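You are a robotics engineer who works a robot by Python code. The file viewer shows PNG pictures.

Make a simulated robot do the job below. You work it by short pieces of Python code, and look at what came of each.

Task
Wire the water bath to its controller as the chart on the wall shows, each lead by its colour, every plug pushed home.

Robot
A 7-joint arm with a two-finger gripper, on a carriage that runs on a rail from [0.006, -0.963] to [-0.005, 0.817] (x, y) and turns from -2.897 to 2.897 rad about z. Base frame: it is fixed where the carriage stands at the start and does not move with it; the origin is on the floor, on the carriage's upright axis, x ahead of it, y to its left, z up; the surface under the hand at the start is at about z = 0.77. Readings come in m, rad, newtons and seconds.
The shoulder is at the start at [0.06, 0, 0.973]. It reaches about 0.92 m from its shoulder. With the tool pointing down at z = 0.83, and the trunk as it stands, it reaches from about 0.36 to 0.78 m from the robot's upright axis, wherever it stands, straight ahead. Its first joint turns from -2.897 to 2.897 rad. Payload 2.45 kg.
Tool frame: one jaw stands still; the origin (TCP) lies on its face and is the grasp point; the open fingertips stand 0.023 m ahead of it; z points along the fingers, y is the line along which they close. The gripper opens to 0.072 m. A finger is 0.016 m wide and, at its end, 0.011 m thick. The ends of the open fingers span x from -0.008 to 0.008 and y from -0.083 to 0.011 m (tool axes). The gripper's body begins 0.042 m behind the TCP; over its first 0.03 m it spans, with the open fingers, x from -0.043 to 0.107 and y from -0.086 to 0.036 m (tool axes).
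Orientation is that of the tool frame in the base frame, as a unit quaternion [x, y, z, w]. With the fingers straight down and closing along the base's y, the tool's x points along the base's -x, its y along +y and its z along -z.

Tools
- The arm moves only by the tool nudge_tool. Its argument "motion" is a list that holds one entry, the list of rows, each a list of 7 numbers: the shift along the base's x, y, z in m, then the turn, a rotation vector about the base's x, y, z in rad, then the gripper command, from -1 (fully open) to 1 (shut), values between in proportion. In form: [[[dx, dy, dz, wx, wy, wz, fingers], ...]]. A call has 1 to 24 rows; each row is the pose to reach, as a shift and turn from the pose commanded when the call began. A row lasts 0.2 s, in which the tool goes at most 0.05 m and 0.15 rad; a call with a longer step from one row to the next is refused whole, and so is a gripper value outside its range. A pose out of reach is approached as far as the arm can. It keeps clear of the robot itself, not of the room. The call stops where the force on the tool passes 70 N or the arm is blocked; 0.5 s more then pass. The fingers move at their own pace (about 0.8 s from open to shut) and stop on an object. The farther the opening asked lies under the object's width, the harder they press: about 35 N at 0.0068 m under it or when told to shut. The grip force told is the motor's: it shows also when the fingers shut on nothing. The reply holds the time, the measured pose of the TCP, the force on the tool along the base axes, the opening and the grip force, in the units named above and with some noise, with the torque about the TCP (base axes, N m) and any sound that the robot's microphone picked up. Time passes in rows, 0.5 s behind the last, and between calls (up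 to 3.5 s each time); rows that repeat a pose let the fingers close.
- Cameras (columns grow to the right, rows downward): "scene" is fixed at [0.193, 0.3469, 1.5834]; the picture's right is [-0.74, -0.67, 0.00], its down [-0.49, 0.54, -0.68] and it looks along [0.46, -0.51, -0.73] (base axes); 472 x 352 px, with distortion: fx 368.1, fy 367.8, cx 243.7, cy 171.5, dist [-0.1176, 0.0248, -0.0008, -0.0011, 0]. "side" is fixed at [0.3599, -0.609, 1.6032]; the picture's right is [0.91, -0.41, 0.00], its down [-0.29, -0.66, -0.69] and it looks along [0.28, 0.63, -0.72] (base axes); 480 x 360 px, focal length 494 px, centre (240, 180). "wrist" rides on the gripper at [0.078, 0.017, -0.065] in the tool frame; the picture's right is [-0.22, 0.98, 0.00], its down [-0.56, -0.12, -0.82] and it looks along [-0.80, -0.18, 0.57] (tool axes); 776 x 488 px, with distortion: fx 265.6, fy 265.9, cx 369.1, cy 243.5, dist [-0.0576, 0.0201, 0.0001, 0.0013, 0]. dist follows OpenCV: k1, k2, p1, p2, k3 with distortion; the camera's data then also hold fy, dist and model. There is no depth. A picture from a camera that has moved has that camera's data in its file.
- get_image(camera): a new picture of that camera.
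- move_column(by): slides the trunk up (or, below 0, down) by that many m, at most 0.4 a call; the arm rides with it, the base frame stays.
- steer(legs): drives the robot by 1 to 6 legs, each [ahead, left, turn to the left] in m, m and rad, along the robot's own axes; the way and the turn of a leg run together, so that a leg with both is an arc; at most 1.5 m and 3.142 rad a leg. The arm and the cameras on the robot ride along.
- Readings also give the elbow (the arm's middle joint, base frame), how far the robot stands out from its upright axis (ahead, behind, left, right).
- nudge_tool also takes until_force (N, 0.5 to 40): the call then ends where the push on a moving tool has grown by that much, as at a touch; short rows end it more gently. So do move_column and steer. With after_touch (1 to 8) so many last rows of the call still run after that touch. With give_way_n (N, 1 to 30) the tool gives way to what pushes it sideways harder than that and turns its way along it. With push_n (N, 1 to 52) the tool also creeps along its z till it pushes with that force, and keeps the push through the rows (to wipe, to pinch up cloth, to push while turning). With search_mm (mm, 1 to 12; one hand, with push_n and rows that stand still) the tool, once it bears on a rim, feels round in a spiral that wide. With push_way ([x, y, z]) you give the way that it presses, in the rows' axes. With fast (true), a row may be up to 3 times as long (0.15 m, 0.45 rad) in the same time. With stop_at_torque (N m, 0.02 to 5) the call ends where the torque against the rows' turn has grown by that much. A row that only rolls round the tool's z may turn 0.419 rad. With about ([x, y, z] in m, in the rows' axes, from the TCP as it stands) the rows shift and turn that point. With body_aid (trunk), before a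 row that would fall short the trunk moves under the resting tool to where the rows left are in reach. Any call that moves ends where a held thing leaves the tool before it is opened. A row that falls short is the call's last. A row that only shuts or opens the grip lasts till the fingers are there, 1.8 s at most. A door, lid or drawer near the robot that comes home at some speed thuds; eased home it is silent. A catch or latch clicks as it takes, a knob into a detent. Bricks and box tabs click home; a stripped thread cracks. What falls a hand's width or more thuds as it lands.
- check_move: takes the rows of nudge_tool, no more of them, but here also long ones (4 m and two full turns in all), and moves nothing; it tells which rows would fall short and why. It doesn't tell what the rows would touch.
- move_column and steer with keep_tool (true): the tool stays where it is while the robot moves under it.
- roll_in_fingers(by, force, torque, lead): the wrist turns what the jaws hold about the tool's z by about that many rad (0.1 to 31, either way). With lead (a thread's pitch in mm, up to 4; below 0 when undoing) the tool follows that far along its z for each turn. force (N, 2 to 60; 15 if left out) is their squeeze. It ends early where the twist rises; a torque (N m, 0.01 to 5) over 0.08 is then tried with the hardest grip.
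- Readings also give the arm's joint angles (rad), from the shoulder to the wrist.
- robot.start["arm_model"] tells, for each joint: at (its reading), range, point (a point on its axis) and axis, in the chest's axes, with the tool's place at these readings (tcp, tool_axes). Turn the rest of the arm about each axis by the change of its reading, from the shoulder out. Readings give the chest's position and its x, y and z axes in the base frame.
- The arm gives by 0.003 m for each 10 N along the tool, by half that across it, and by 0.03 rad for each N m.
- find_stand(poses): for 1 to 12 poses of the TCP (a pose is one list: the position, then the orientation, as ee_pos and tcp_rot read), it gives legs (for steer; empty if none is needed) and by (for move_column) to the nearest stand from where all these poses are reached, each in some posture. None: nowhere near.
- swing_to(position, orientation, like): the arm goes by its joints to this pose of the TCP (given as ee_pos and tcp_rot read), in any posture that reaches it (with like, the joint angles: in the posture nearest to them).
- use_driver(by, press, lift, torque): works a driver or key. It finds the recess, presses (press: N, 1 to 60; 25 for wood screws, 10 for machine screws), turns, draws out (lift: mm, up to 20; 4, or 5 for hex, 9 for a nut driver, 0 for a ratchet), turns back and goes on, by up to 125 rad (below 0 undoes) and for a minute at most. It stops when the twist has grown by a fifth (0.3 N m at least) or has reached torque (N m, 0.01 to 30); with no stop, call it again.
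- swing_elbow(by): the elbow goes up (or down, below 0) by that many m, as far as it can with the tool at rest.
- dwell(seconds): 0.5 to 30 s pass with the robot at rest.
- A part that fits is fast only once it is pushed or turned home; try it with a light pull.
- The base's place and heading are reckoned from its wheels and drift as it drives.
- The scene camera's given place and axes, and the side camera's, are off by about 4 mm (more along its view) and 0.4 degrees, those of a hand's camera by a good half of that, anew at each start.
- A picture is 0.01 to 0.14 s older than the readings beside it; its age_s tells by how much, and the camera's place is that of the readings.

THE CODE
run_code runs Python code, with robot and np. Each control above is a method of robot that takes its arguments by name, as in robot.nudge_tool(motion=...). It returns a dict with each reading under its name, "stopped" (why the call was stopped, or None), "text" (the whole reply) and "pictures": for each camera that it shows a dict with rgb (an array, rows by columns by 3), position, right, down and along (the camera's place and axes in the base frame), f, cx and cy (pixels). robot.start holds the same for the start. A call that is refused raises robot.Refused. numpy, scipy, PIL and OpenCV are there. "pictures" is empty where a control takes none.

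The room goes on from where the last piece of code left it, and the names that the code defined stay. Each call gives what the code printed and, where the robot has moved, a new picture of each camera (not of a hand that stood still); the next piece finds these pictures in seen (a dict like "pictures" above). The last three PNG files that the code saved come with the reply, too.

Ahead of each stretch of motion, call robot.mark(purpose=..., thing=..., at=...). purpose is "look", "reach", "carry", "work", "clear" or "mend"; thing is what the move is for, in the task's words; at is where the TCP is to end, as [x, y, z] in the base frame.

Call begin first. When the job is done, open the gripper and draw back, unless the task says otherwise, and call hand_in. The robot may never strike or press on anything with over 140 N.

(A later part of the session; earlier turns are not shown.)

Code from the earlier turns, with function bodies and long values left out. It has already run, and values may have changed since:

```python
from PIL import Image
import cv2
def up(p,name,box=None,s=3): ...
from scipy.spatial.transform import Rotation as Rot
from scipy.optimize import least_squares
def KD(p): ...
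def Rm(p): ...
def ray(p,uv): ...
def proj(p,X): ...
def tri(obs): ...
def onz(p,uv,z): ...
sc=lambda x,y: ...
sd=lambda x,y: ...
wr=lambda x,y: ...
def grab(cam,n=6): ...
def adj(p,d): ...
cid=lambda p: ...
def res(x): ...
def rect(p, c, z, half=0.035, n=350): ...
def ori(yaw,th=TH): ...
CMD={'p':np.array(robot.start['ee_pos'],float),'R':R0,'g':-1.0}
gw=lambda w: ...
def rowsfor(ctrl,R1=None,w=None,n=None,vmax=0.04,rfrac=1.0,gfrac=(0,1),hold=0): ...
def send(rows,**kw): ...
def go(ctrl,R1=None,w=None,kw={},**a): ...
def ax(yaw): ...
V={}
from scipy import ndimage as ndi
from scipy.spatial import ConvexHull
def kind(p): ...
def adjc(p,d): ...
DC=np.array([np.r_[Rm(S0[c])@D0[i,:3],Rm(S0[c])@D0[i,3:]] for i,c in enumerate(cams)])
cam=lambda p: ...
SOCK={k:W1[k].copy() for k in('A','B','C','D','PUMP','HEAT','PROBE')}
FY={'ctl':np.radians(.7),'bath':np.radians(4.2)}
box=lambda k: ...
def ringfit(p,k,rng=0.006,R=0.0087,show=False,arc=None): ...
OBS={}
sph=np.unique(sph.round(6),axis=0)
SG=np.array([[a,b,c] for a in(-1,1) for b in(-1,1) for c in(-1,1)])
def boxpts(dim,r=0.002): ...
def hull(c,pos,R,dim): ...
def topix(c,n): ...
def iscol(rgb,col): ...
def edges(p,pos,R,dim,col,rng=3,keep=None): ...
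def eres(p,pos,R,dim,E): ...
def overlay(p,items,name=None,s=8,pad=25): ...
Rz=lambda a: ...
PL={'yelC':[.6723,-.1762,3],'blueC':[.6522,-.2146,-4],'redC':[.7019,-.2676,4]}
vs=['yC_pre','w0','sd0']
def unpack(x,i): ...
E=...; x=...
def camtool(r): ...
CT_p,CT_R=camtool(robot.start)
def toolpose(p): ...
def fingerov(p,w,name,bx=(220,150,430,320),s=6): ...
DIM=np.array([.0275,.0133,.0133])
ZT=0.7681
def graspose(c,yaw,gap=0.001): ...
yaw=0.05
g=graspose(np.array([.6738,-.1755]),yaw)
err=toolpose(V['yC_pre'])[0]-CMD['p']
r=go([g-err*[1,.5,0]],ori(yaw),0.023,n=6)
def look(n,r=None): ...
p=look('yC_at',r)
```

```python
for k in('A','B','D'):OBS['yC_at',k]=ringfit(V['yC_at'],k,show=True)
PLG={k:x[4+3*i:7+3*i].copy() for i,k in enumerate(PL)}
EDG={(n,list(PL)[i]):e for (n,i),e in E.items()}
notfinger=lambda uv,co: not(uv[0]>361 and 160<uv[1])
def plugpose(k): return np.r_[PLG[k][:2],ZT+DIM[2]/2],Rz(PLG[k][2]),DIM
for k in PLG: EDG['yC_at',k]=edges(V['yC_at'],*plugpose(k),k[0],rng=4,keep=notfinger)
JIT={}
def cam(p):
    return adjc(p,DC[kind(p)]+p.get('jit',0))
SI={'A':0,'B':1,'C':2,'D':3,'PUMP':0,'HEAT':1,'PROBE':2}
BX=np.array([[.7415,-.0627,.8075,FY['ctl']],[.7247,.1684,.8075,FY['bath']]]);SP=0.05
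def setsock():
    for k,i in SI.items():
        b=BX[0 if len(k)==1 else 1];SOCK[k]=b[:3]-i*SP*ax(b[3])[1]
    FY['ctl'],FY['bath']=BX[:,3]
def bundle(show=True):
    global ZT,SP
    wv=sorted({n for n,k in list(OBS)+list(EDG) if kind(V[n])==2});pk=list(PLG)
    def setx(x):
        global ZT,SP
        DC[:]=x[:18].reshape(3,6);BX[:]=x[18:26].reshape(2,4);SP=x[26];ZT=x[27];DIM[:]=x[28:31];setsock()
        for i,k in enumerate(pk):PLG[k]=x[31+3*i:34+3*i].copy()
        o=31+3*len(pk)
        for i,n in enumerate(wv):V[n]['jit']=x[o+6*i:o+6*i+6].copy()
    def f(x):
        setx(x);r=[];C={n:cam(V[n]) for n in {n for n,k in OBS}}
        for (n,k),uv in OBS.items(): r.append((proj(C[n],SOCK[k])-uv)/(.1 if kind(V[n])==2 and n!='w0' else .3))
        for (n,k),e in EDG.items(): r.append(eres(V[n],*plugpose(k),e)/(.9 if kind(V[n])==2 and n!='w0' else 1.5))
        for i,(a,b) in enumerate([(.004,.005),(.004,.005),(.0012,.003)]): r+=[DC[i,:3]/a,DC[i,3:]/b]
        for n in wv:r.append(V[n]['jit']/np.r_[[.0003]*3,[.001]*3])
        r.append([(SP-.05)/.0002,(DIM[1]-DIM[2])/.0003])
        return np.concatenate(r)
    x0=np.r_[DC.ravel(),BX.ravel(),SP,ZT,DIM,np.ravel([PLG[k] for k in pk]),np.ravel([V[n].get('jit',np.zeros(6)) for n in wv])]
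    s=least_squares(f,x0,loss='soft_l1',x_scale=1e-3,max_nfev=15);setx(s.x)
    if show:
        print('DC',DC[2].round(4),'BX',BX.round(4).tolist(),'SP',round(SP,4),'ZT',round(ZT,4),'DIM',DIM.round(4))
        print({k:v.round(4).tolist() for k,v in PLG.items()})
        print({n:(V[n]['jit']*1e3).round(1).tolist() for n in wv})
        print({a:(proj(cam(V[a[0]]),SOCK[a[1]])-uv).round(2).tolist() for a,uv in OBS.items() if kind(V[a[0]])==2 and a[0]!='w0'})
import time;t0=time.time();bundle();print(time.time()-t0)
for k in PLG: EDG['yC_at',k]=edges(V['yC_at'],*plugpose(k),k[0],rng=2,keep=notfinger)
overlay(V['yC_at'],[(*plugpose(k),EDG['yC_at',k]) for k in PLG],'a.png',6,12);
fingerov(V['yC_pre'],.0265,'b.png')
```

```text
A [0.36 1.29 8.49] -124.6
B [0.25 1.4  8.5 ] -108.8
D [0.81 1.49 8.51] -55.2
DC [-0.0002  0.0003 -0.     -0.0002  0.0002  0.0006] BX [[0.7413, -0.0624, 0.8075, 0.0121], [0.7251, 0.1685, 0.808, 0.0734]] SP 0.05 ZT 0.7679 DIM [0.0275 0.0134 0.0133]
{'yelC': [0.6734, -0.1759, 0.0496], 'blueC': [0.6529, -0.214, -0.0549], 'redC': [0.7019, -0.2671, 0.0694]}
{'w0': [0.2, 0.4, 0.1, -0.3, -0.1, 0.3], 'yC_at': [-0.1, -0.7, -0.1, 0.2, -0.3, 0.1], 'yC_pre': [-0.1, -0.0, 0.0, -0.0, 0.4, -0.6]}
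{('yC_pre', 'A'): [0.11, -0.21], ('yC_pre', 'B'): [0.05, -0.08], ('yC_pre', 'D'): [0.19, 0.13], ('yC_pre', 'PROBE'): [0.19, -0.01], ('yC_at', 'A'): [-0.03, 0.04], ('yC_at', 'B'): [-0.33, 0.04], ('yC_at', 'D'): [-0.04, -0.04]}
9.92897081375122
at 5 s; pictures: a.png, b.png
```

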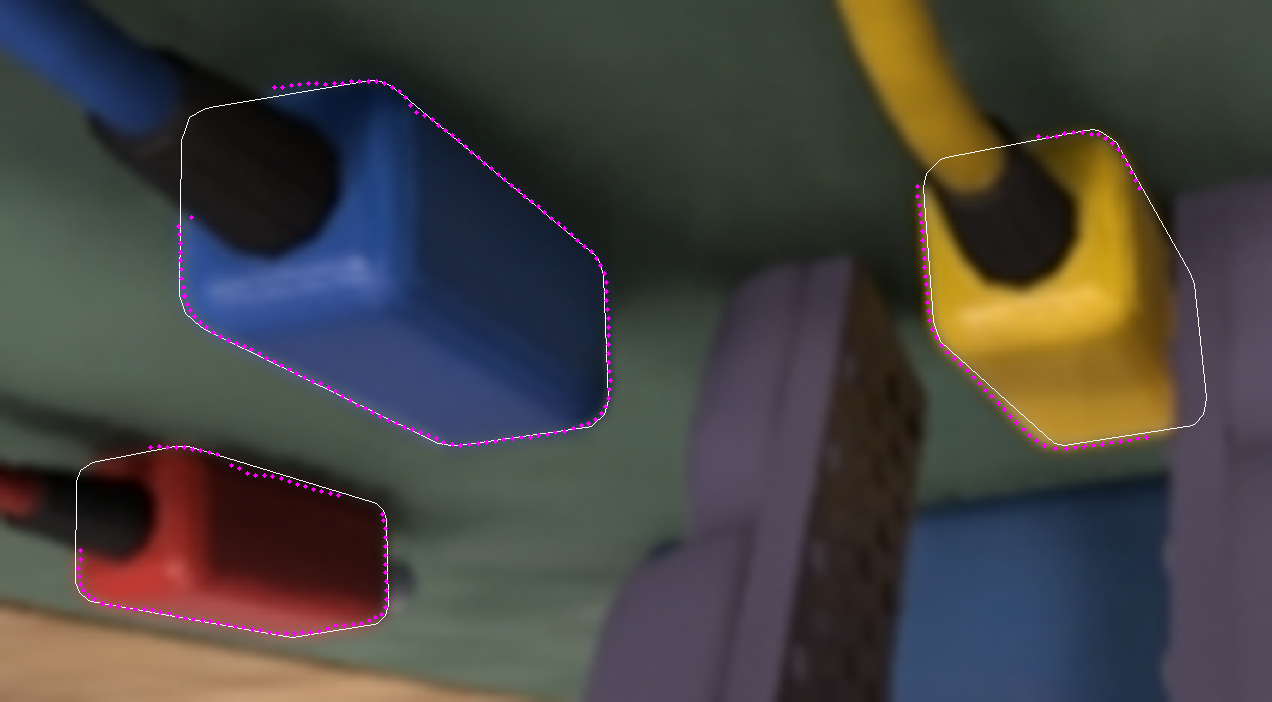

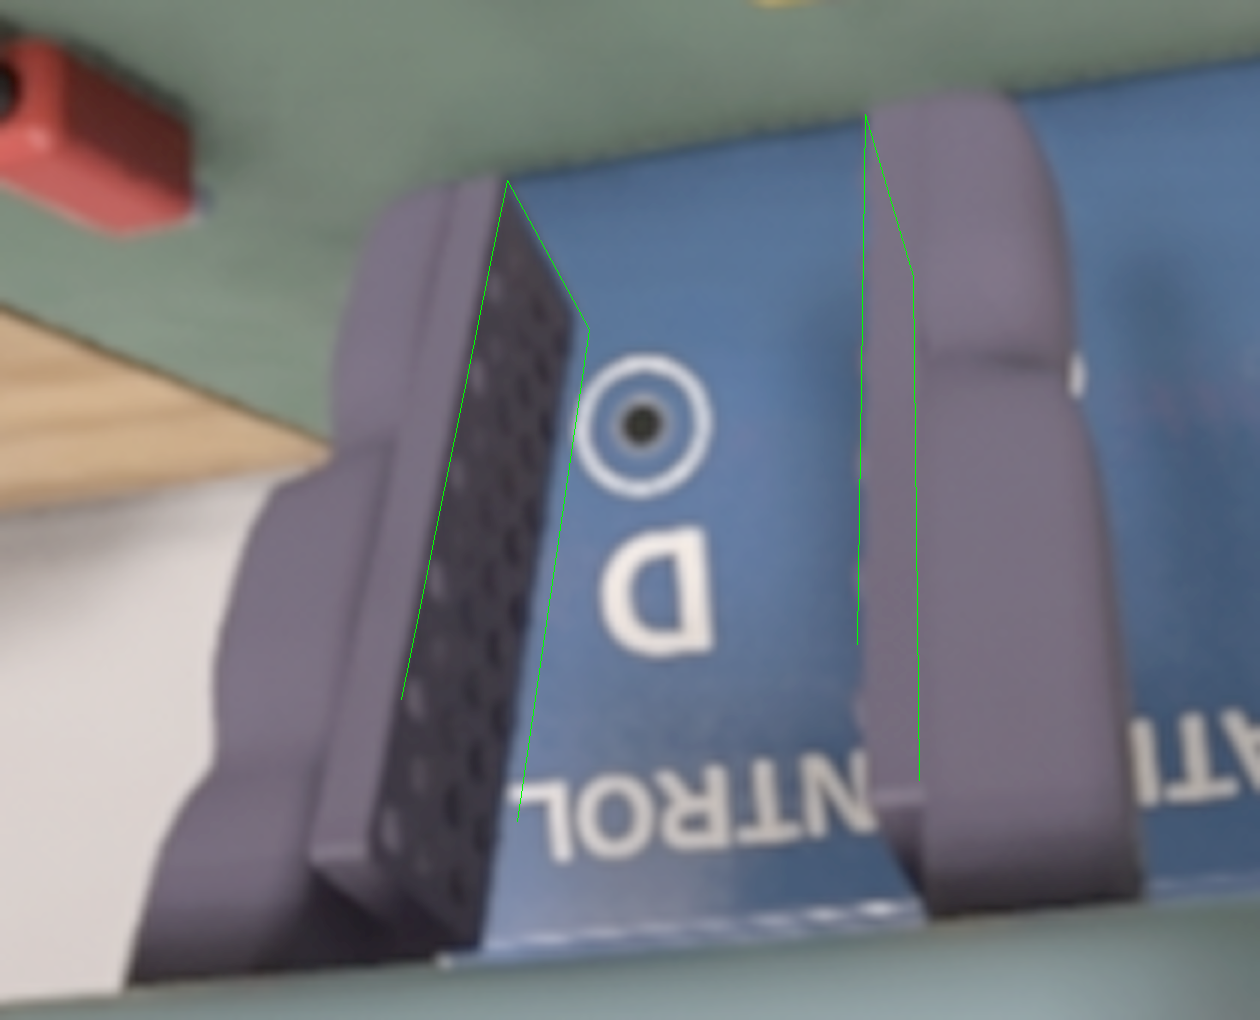

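```python
robot.mark(purpose='reach',thing='yellow lead, plug for the controller',at=list(CMD['p']+[0,0,.0017]))
rows=[[0,0,.0017,0,0,0,gw(.012)],[0,0,.0017,0,0,0,1],[0,0,.0017,0,0,0,1]]
r=send(rows)
p=look('yC_grip',r)
def inhand(p,pos,R,col,prior,show=None):
    # pos,R: guess in base frame; prior sigmas: along, across, up, roll, pitch, yaw
    x=np.zeros(6)
    f=lambda x:(pos+R.apply(x[:3]),R*Rot.from_rotvec(x[3:]),DIM)
    keep=lambda uv,co: uv[0]<360 and not(co[2]>co[1] and co[0]>co[1] and uv[1]>190 and uv[0]<352) and not(co[0]>co[1] and co[0]>co[2] and uv[1]>190 and co.max()<70)
    for it in range(3):
        E=edges(p,*f(x),col,rng=4 if it==0 else 2,keep=keep)
        s=least_squares(lambda x:np.r_[eres(p,*f(x),E)/.7,x/prior],x,loss='soft_l1',x_scale=[1e-3]*3+[.02]*3);x=s.x
    print('plug shift mm',(x[:3]*1e3).round(2),'deg',np.degrees(x[3:]).round(2),len(E),'med res',np.median(abs(eres(p,*f(x),E))).round(2))
    if show:overlay(p,[(*f(x),E)],show,10,22)
    return f(x)[:2]
PRI=np.array([.0005,.0015,.0006,.02,.02,.015])
t,R=toolpose(p);u,v=ax(yaw);pos=plugpose('yelC')[0];pos=pos+v*((t-pos)@v-DIM[1]/2)
pp,RR=inhand(p,pos,Rz(yaw),'y',PRI,'a.png')
HOLD=(R.inv().apply(pp-t),R.inv()*RR);print(HOLD[0].round(4))
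def tcp_for(k,gap):
    # TCP pose that puts the plug's front face `gap` before socket k
    y=FY[box(k)];u,v=ax(y);Rt=ori(y);return SOCK[k]-u*(gap+DIM[0]/2)-Rt.apply(HOLD[0]),Rt
if 0.008<r['width']<0.016:
    tp,Rt=tcp_for('B',0.020)
    robot.mark(purpose='carry',thing='yellow lead, plug to controller socket B',at=list(tp))
    r=go([CMD['p']+[0,0,.03],tp+[-.02,-.005,.003],tp],Rt,vmax=0.022)
    p=look('yC_ins',r);up(p,'b.png',(240,90,520,300),5)
```

```text
stopped None pos [0.6675, -0.1689, 0.7959] err mm [ 0.8 -0.3  0.1] rot err [-0.0015  0.0007 -0.001 ] F [-0.5, -0.6, -0.1] T [-0.01, -0.03, 0.02] w 0.0125 35.0 ['mean force: [0.25, 0.39, 0.18]']
yC_grip tcp [ 0.6678 -0.1687  0.7943] vs cmd mm [ 1.1 -0.1 -1.5] [-0.0006  0.0021  0.0007]
plug shift mm [ 0.24 -0.18  1.06] deg [-0.71 -0.01 -0.01] 43 med res 0.14
[ 0.0036 -0.0069  0.0191]
stopped None pos [0.7017, -0.1057, 0.8285] err mm [-0.9  0.4  2.3] rot err [ 0.0016  0.0007 -0.0015] F [-0.9, 1.0, -0.1] T [0.02, -0.02, 0.0] w 0.0125 34.8 []
yC_ins tcp [ 0.7016 -0.107   0.827 ] vs cmd mm [-1.  -0.9  0.8] [-0.      0.001  -0.0044]
at 8 s; pictures: scene, wrist, side, a.png, b.png
```

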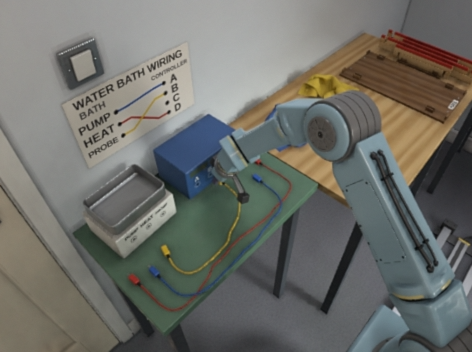

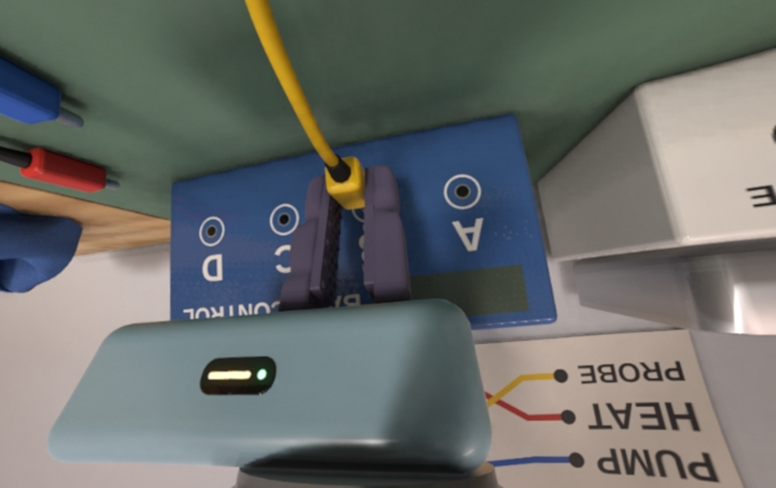

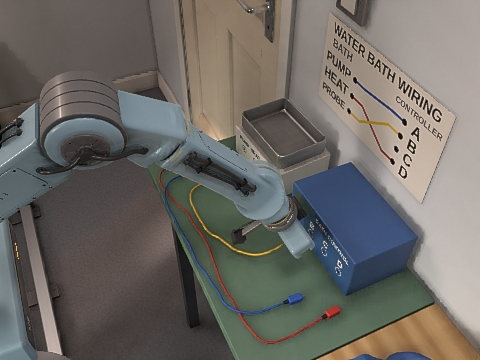

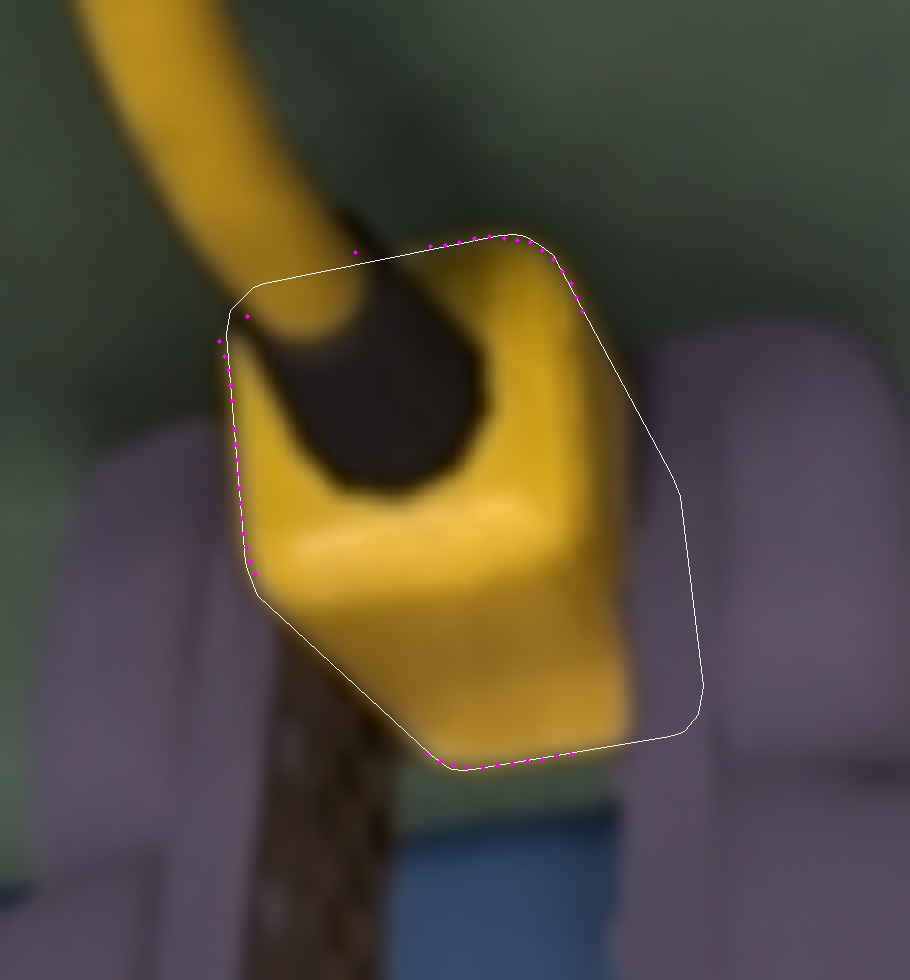

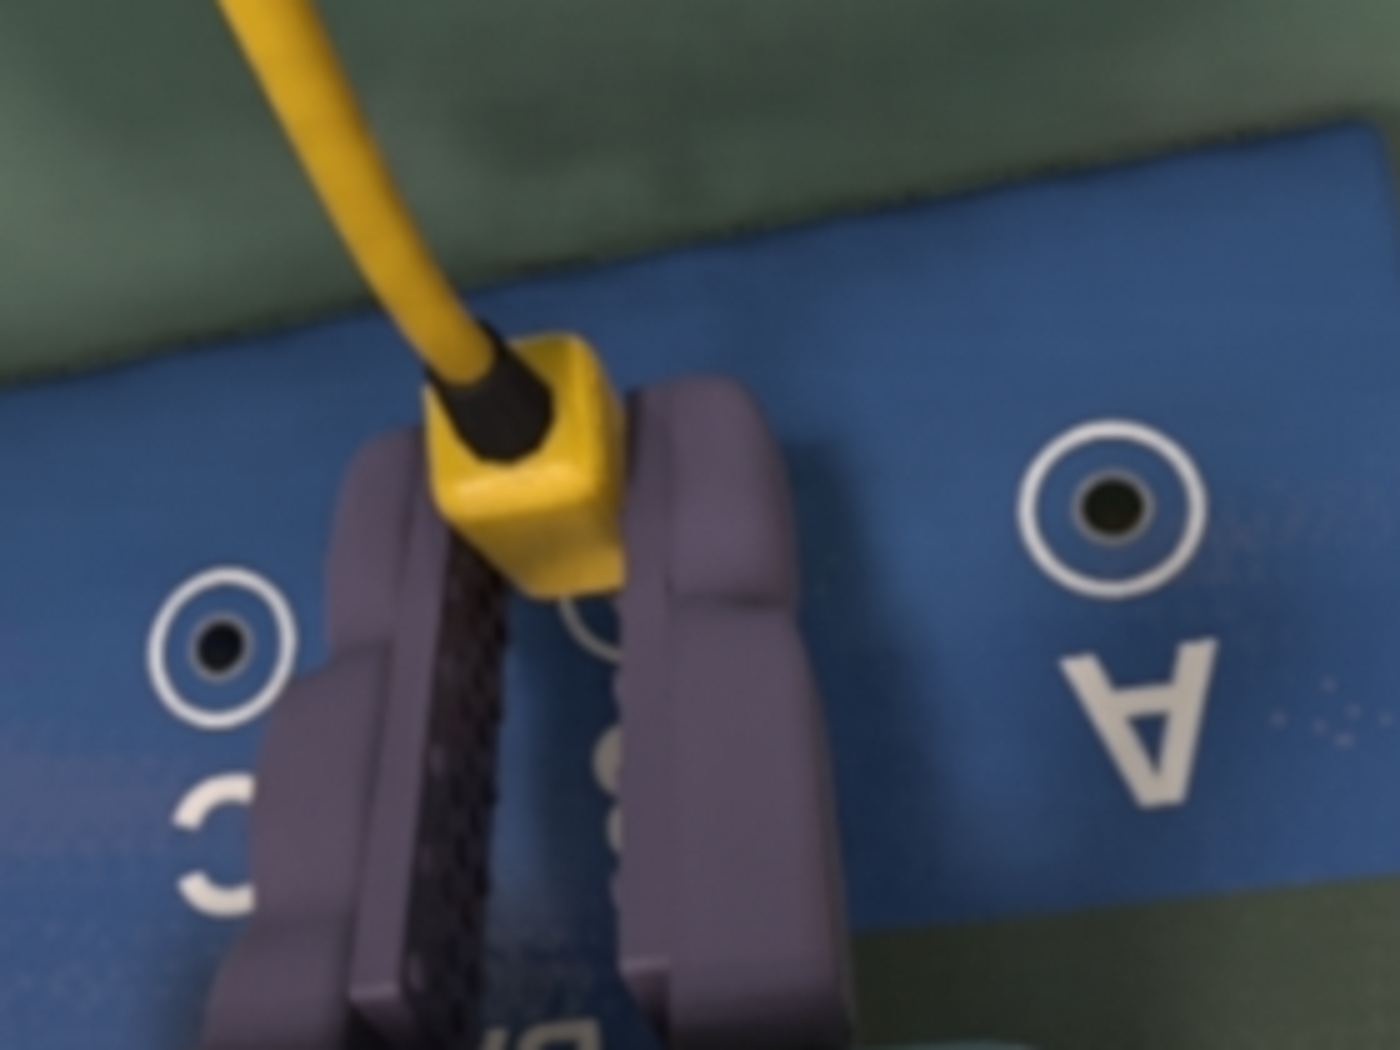

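```python
for k in('A','B','D'):OBS['yC_grip',k]=ringfit(V['yC_grip'],k,show=True)
for k in('A','C','D'):OBS['yC_ins',k]=ringfit(V['yC_ins'],k,show=True)
for n in('yC_grip','yC_ins'):
    for k in('blueC','redC'):EDG[n,k]=edges(V[n],*plugpose(k),k[0],rng=5)
EDG.pop(('yC_at','yelC'))
src=None
def bundle(show=True):
    wv=sorted({n for n,k in list(OBS)+list(EDG) if kind(V[n])==2});pk=list(PLG)
    def setx(x):
        global ZT,SP
        DC[:]=x[:18].reshape(3,6);BX[:]=x[18:26].reshape(2,4);SP=x[26];ZT=x[27];DIM[:]=x[28:31];setsock()
        for i,k in enumerate(pk):PLG[k]=x[31+3*i:34+3*i].copy()
        o=31+3*len(pk)
        for i,n in enumerate(wv):V[n]['jit']=x[o+6*i:o+6*i+6].copy()
    def f(x):
        setx(x);r=[];C={n:cam(V[n]) for n in {n for n,k in OBS}}
        for (n,k),uv in OBS.items(): r.append((proj(C[n],SOCK[k])-uv)/(.1 if kind(V[n])==2 and n!='w0' else .3))
        for (n,k),e in EDG.items(): r.append(eres(V[n],*plugpose(k),e)/(.9 if kind(V[n])==2 and n!='w0' else 1.5))
        for i,(a,b) in enumerate([(.004,.005),(.004,.005),(.0012,.003)]): r+=[DC[i,:3]/a,DC[i,3:]/b]
        for n in wv:r.append(V[n]['jit']/np.r_[[.0007]*3,[.002]*3])
        r.append([(SP-.05)/.0001,(DIM[1]-DIM[2])/.0003])
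        return np.concatenate(r)
    x0=np.r_[DC.ravel(),BX.ravel(),SP,ZT,DIM,np.ravel([PLG[k] for k in pk]),np.ravel([V[n].get('jit',np.zeros(6)) for n in wv])]
    s=least_squares(f,x0,loss='soft_l1',x_scale=1e-3,max_nfev=12);setx(s.x)
    if show:
        print('DC',DC[2].round(4),'BX',BX.round(4).tolist(),'SP',round(SP,4),'ZT',round(ZT,4),'DIM',DIM.round(4))
        print({k:v.round(4).tolist() for k,v in PLG.items()})
        print({n:(V[n]['jit']*1e3).round(1).tolist() for n in wv})
        print({a:(proj(cam(V[a[0]]),SOCK[a[1]])-uv).round(2).tolist() for a,uv in OBS.items() if kind(V[a[0]])==2 and a[0]!='w0'})
bundle()
def toolpose(p):
    c=adjc(p,p.get('jit',np.zeros(6)));Rt=(CT_R.T@Rm(c)).T
    return np.array(c['position'])-Rt@CT_p,Rot.from_matrix(Rt)
for n in('yC_pre','yC_at','yC_grip','yC_ins'):print(n,toolpose(V[n])[0].round(4))
p=V['yC_grip'];t,R=toolpose(p);u,v=ax(yaw);pos=plugpose('yelC')[0];pos=pos+v*((t-pos)@v-DIM[1]/2)
pp,RR=inhand(p,pos,Rz(yaw),'y',PRI);HOLD=(R.inv().apply(pp-t),R.inv()*RR);print(HOLD[0].round(4))
def offset(p,k,col,show=None):
    t,R=toolpose(p);pp,RR=inhand(p,t+R.apply(HOLD[0]),R*HOLD[1],col,PRI,show)
    u,v=ax(FY[box(k)]);a=RR.apply([1,0,0]);tip=pp+a*(DIM[0]/2+.009);d=SOCK[k]-tip
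    print('socket minus pin tip (along, left, up) mm',(np.array([d@u,d@v,d[2]])*1e3).round(2),'plug yaw/pitch off deg',np.degrees([a@v,a[2]]).round(2),'tcp vs cmd',((t-CMD['p'])*1e3).round(1))
    return np.array([d@u,d@v,d[2]]),a
d,a=offset(V['yC_ins'],'B','y','a.png')
p=V['yC_ins'];s=8;im=cv2.resize(p['rgb'][50:210,0:140],None,fx=s,fy=s,interpolation=cv2.INTER_CUBIC)
for k in('blueC','redC'):
    pos,R,_=plugpose(k)
    for L in(0,.005,.010):
        an=np.linspace(0,6.3,24);P=proj(cam(p),pos+R.apply(np.c_[np.full(24,DIM[0]/2+L),.002*np.cos(an),.002*np.sin(an)]))
        cv2.polylines(im,[((P-[0,50]+.5)*s).astype(np.int32)],True,(255,255,0),1)
Image.fromarray(im).save('b.png')
```

```text
A [-0.45  0.29  8.45] -128.6
B [-0.04  0.26  8.48] -112.2
D [-5.74  1.27  7.72] -4.2
A [-0.46  0.19  8.55] -120.8
C [-1.02  0.08  8.59] -117.4
D [-1.61  0.03  8.61] -107.6
DC [-0.0004  0.0002  0.0001 -0.0007  0.0011  0.0002] BX [[0.7413, -0.0626, 0.8077, 0.0109], [0.7255, 0.1689, 0.8078, 0.0736]] SP 0.05 ZT 0.7683 DIM [0.0273 0.0133 0.0131]
{'yelC': [0.673, -0.1758, 0.0496], 'blueC': [0.6527, -0.2142, -0.0549], 'redC': [0.7017, -0.2669, 0.0693]}
{'w0': [0.4, 0.4, 0.3, -0.5, -0.4, 0.5], 'yC_at': [-0.6, -0.3, 0.1, 1.0, 0.9, 0.3], 'yC_grip': [-0.5, 0.0, -1.0, 0.4, 0.3, -0.4], 'yC_ins': [0.7, -0.3, 0.6, -1.1, -0.7, 0.2], 'yC_pre': [-0.2, 0.1, -0.0, -0.3, 0.6, -1.0]}
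{('yC_pre', 'A'): [0.02, -0.03], ('yC_pre', 'B'): [-0.03, 0.02], ('yC_pre', 'D'): [-0.04, 0.08], ('yC_pre', 'PROBE'): [0.01, 0.01], ('yC_at', 'A'): [0.18, 0.01], ('yC_at', 'B'): [-0.05, -0.01], ('yC_at', 'D'): [-0.05, -0.07], ('yC_grip', 'A'): [0.03, 0.02], ('yC_grip', 'B'): [-0.1, 0.01], ('yC_grip', 'D'): [8.42, -2.52], ('yC_ins', 'A'): [-0.04, -0.01], ('yC_ins', 'C'): [-0.13, 0.05], ('yC_ins', 'D'): [0.16, 0.02]}
yC_pre [ 0.6398 -0.1663  0.8384]
yC_at [ 0.6661 -0.1685  0.7944]
yC_grip [ 0.6668 -0.169   0.7943]
yC_ins [ 0.7023 -0.1065  0.8268]
plug shift mm [-0.07 -0.48  0.57] deg [-0.25 -0.99  0.02] 42 med res 0.15
[ 0.0034 -0.0071  0.0195]
plug shift mm [0.11 0.02 0.03] deg [0.06 0.32 0.25] 42 med res 0.12
socket minus pin tip (along, left, up) mm [11.02  0.49 -0.56] plug yaw/pitch off deg [-0.03  0.82] tcp vs cmd [-0.3 -0.4  0.6]
at 8 s; pictures: a.png, b.png
```

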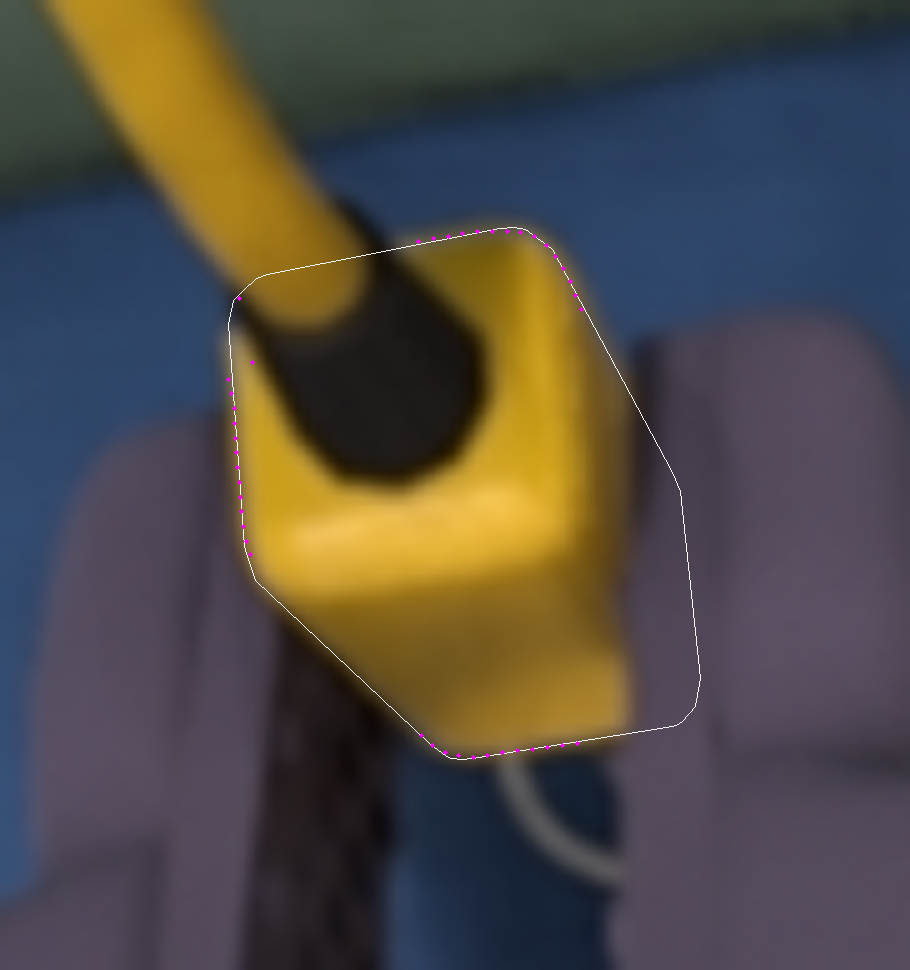

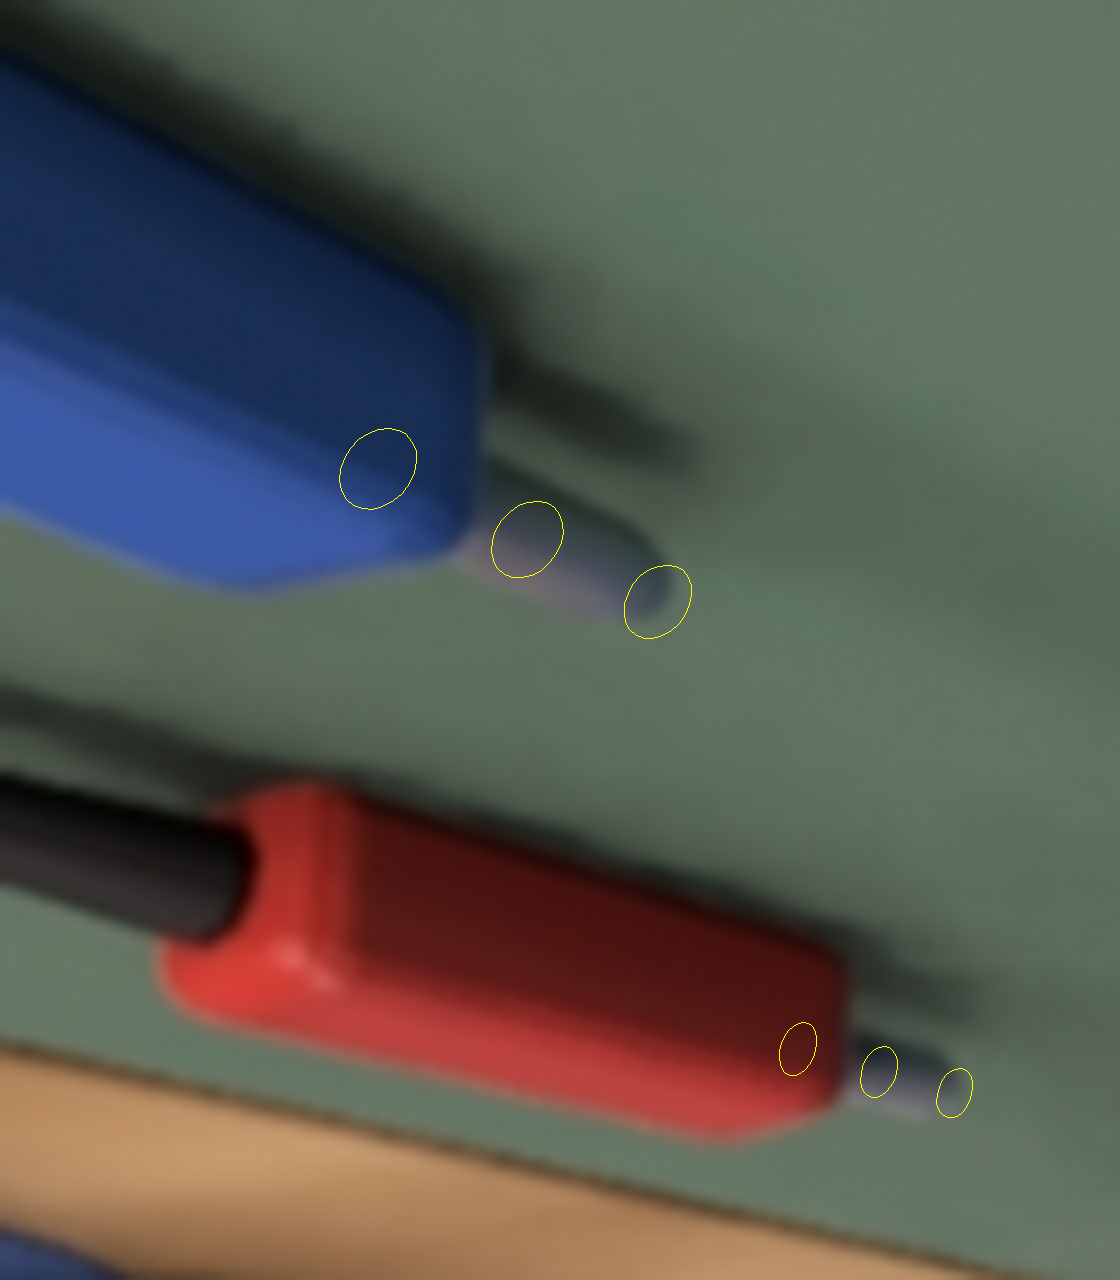

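```python
OBS.pop(('yC_grip','D'))
def insrows(k,d,over,step=0.0012):
    u,v=ax(FY[box(k)]);lat=d[1]*v+np.array([0,0,d[2]]);tot=d[0]+.009+over
    s=[(d[0]-.002)*.4,(d[0]-.002)*.8,d[0]-.002];f=[.6,1,1]
    n=int(np.ceil((tot-s[-1])/step));s+=list(np.linspace(s[-1],tot,n+1)[1:]);f+=[1]*n
    return [[float(c) for c in a*u+b*lat]+[0,0,0,1.] for a,b in zip(s,f)]
d[2]=-.0004
rows=insrows('B',d,.003);P_pre=CMD['p'].copy();print(len(rows),rows[-1])
robot.mark(purpose='work',thing='yellow plug into controller socket B',at=list(CMD['p']+rows[-1][:3]))
r=send(rows,until_force=20);print(r['text'])
p=look('yC_in',r)
def refit(p,ks,show=True):
    # pose of this view from the socket rings
    ob={k:ringfit(p,k,rng=.004,show=False) for k in ks}
    def f(j):
        c=adjc(p,DC[2]+j);return np.r_[np.ravel([(proj(c,SOCK[k])-uv)/.1 for k,uv in ob.items()]),j/np.r_[[.0007]*3,[.002]*3]]
    s=least_squares(f,np.zeros(6),x_scale=1e-3);p['jit']=s.x
    if show:print('jit',(s.x*1e3).round(1),'res px',(s.fun[:-6]*.1).round(2))
    return ob
refit(p,['A','D']);offset(p,'B','y');up(p,'b.png',(240,90,520,300),5)
```

```text
15 [0.023015756392772466, 0.0007450889170945822, -0.0004, 0, 0, 0, 1.0]
stopped stopped in row 11: the force on the tool changed by as much as was asked; the commanded pose now lies on the row's line, as far along as the tool got pos [0.7124, -0.1057, 0.8249] err mm [0. 0. 0.] rot err [ 0.0015  0.009  -0.0015] F [-3.0, -1.3, 0.4] T [-0.03, 0.01, -0.03] w 0.0125 34.6 []
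t: 10.9
ee_pos: [0.7124, -0.1057, 0.8249]
tcp_rot: [-0.005, 0.973, 0.002, 0.229]
wrist_force: [-3.0, -1.3, 0.4]
torque: [-0.03, 0.01, -0.03]
width: 0.0125
gripper_force: 34.6
joint angles: [0.295, 0.883, 0.178, 1.536, -0.213, 0.323, -0.187]
elbow: [0.3849, -0.0917, 1.2043]
joints allow a turn about the tool's z of: [4.363, -3.491]
trunk travel left (down, up): [-0.456, 0.134]
robot x, y, heading: [0.0001, -0.0046, -0.001]
stands out: [0.73, 0.228, 1.028, 1.174]
chest position: [-0.0007, -0.0009, 0.9721]
chest axes: [[1.0, 0.0, 0.0002], [0.0, 1.0, 0.0], [-0.0002, 0.0, 1.0]]
stopped in row 11: the force on the tool changed by as much as was asked; the commanded pose now lies on the row's line, as far along as the tool got
yC_in tcp [ 0.7125 -0.1078  0.8245] vs cmd mm [ 0.1 -2.1 -0.4] [-0.      0.0096 -0.0035]
jit [ 1.  -0.1 -0.6  0.2  1.   0.5] res px [ 0.01  0.   -0.   -0.  ]
plug shift mm [0.03 0.   0.11] deg [0.06 0.19 0.21] 38 med res 0.1
socket minus pin tip (along, left, up) mm [1.38 0.69 1.76] plug yaw/pitch off deg [0.08 0.4 ] tcp vs cmd [-0.2 -0.9 -0.3]
at 11 s; pictures: scene, wrist, side, b.png
```

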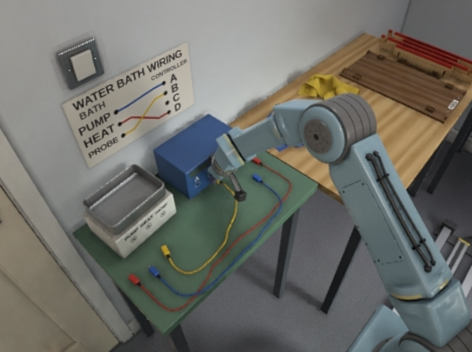

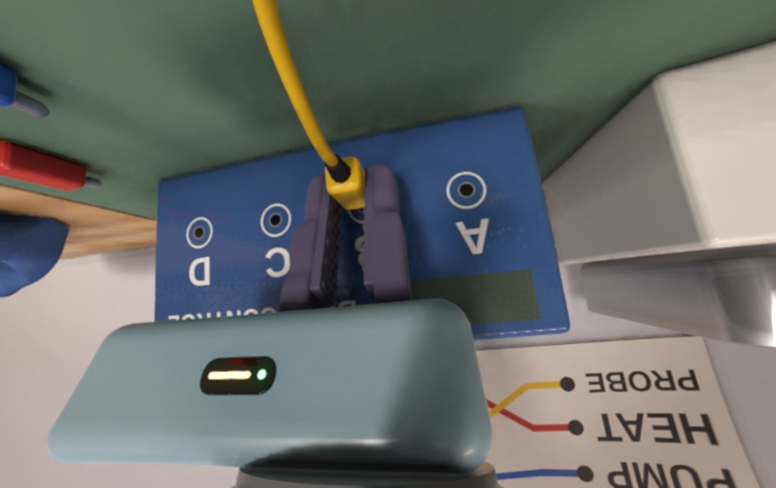

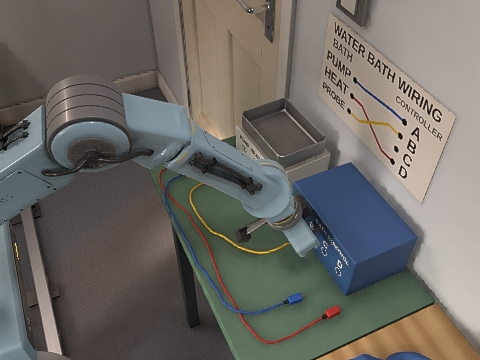

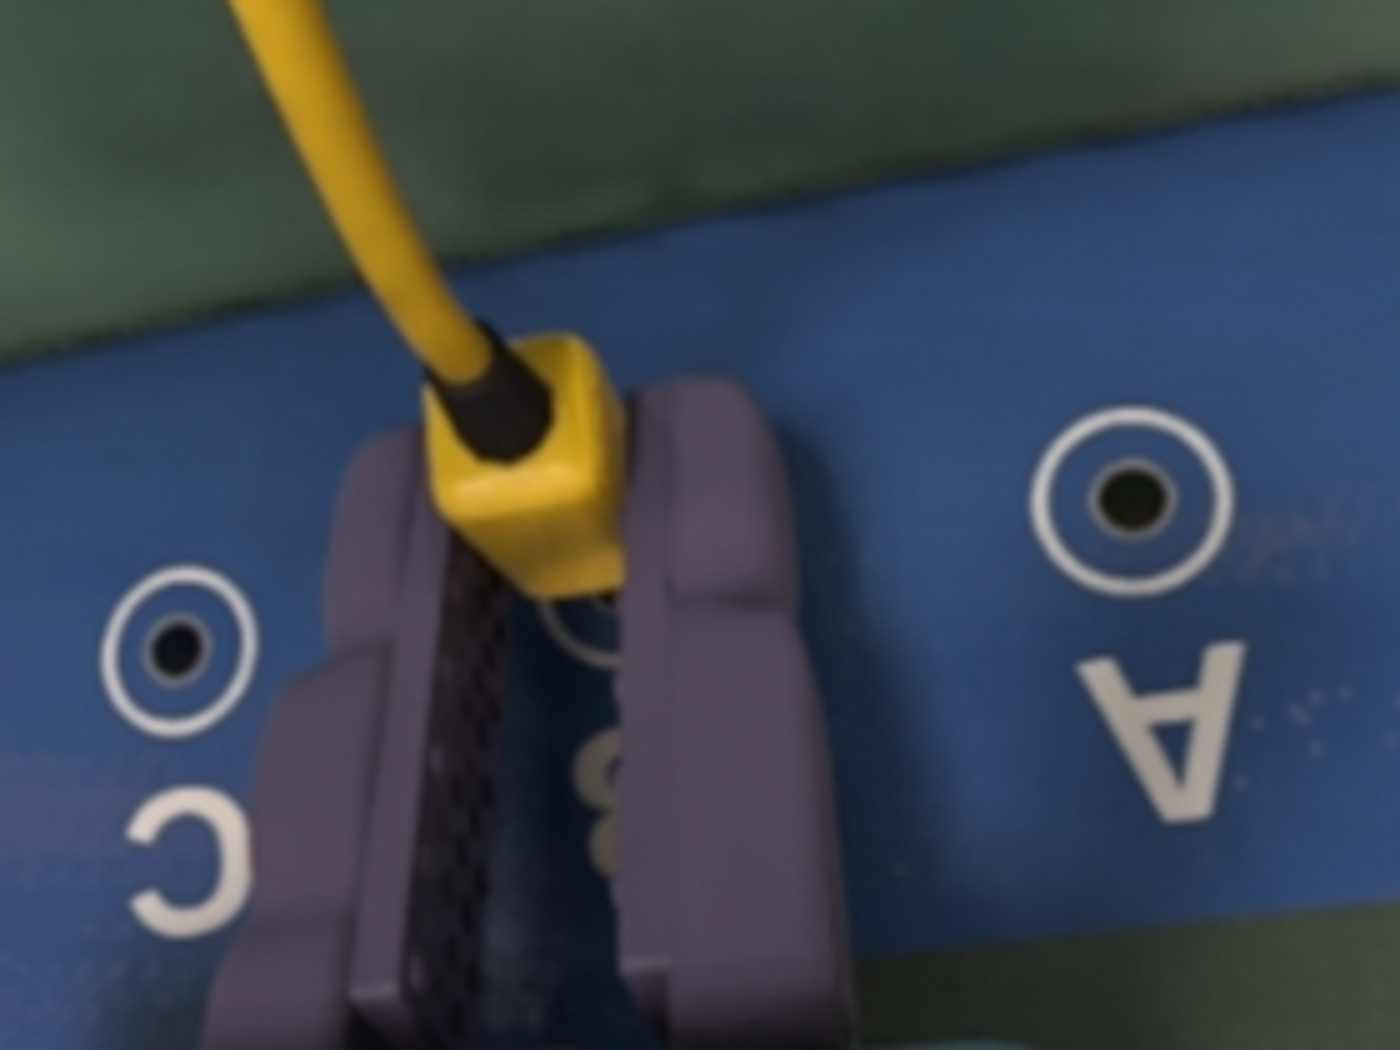

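```python
u,v=ax(FY['ctl']);CMD['p']=P_pre+np.array(rows[-1][:3])*[0,1,1]+[.0105,-.0001,0];print(CMD['p'])
dd=-.0004*u+.0007*v+[0,0,.0018]
robot.mark(purpose='work',thing='yellow plug into controller socket B',at=list(CMD['p']+dd))
r=send([list(dd)+[0,0,0,1.]])
p=look('yC_in2',r);refit(p,['A','D']);d,a=offset(p,'B','y');up(p,'b.png',(300,130,420,240),8)
```

```text
[ 0.7130823  -0.10544247  0.8257887 ]
stopped None pos [0.7118, -0.1049, 0.8273] err mm [-0.9 -0.2 -0.3] rot err [0.0025 0.0051 0.0029] F [-0.8, 0.9, 2.2] T [0.01, -0.04, 0.03] w 0.0125 35.1 []
yC_in2 tcp [ 0.7117 -0.1053  0.8284] vs cmd mm [-1.  -0.5  0.8] [ 0.0005  0.0075 -0.001 ]
jit [-0.1 -1.1  1.2  1.1  0.7  0.2] res px [-0.01 -0.    0.02 -0.01]
plug shift mm [ 0.06 -0.05  0.13] deg [ 0.12  0.17 -0.02] 38 med res 0.09
socket minus pin tip (along, left, up) mm [ 0.78 -0.5  -0.79] plug yaw/pitch off deg [-0.02  0.49] tcp vs cmd [ 0.  -0.6 -0.5]
at 11 s; pictures: scene, wrist, side, b.png
```

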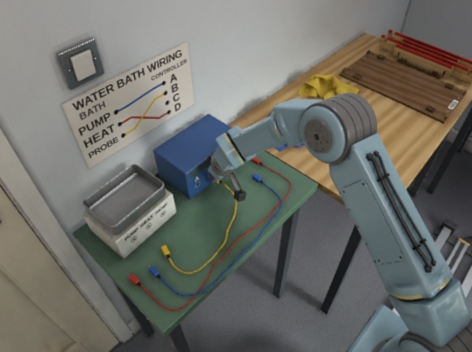

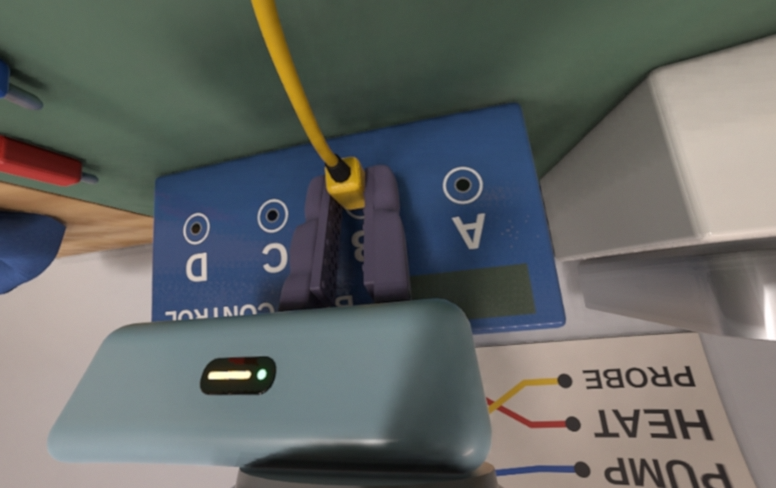

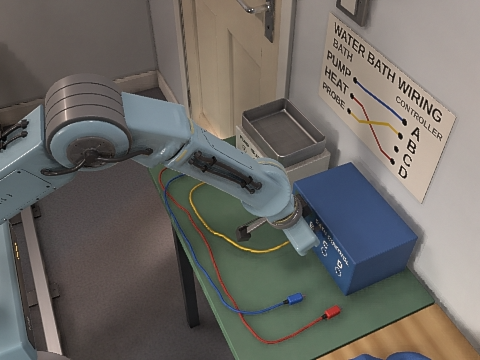

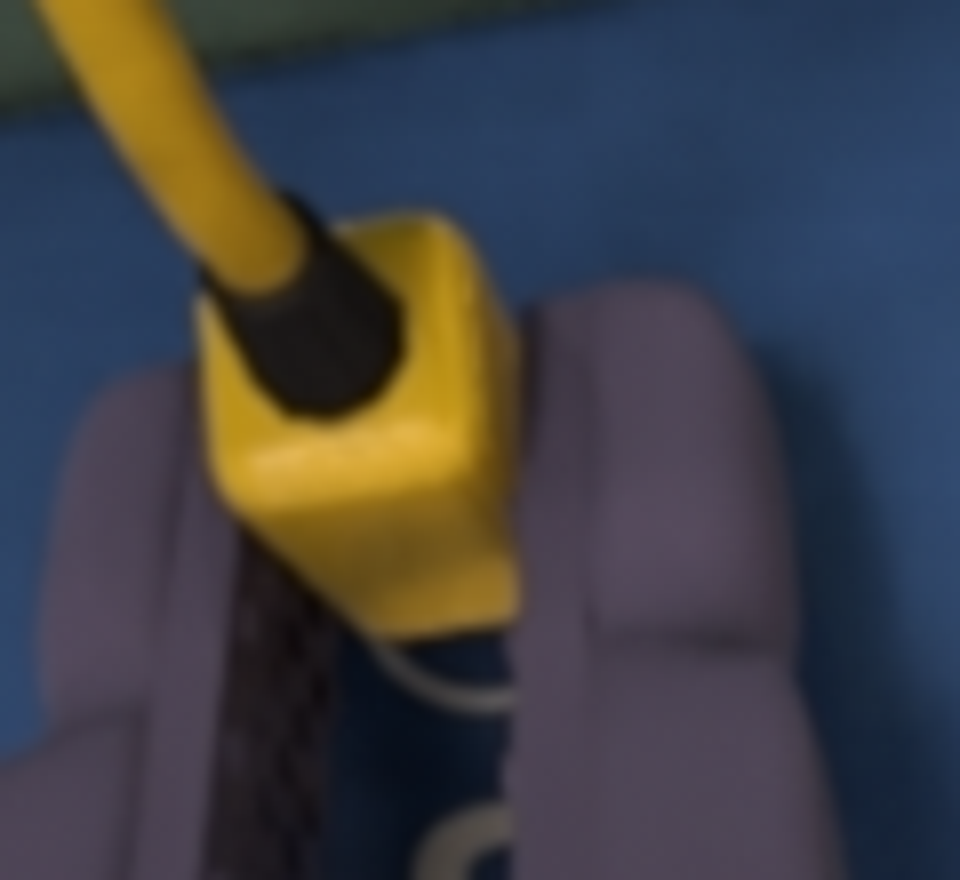

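```python
tot=.0098+.004;n=11
rows=[[float(c) for c in u*tot*i/n+min(1,i/2)*(-.0003*v+np.array([0,0,-.0002]))]+[0,0,0,1.] for i in range(1,n+1)]
robot.mark(purpose='work',thing='yellow plug into controller socket B',at=list(CMD['p']+rows[-1][:3]))
P_pre=CMD['p'].copy()
r=send(rows,until_force=25);print(r['text'])
p=look('yC_in3',r);refit(p,['A','D']);d,a=offset(p,'B','y');up(p,'b.png',(300,130,420,240),8)
```

```text
stopped None pos [0.7215, -0.105, 0.827] err mm [-5.  -0.1 -0.4] rot err [-0.0048  0.0089 -0.0009] F [-17.4, 2.9, 2.6] T [0.0, 0.2, -0.03] w 0.0125 35.4 ['heard: snap']
t: 13.7
ee_pos: [0.7215, -0.105, 0.827]
tcp_rot: [-0.006, 0.973, -0.001, 0.229]
wrist_force: [-17.4, 2.9, 2.6]
torque: [0.0, 0.2, -0.03]
width: 0.0125
gripper_force: 35.4
joint angles: [0.283, 0.897, 0.171, 1.492, -0.22, 0.356, -0.194]
elbow: [0.3909, -0.0894, 1.1986]
joints allow a turn about the tool's z of: [4.363, -3.491]
trunk travel left (down, up): [-0.456, 0.134]
robot x, y, heading: [0.0001, -0.0046, -0.001]
stands out: [0.739, 0.228, 1.028, 1.174]
chest position: [-0.0001, 0.0007, 0.9727]
chest axes: [[1.0, 0.0, 0.0012], [0.0, 1.0, -0.0002], [-0.0012, 0.0002, 1.0]]
heard: snap
yC_in3 tcp [ 0.7206 -0.1043  0.8276] vs cmd mm [-5.8  0.6  0.2] [-0.0048  0.0099 -0.0021]
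jit [-0.7 -0.3  0.9  0.2 -0.3 -0. ] res px [-0.01  0.    0.01 -0.  ]
plug shift mm [ 0.1  -0.05  0.02] deg [ 0.37  0.38 -0.09] 35 med res 0.14
socket minus pin tip (along, left, up) mm [-7.89 -0.42 -0.58] plug yaw/pitch off deg [-0.2   0.18] tcp vs cmd [-5.1 -0.2 -0.3]
at 14 s; pictures: scene, wrist, side, b.png
```

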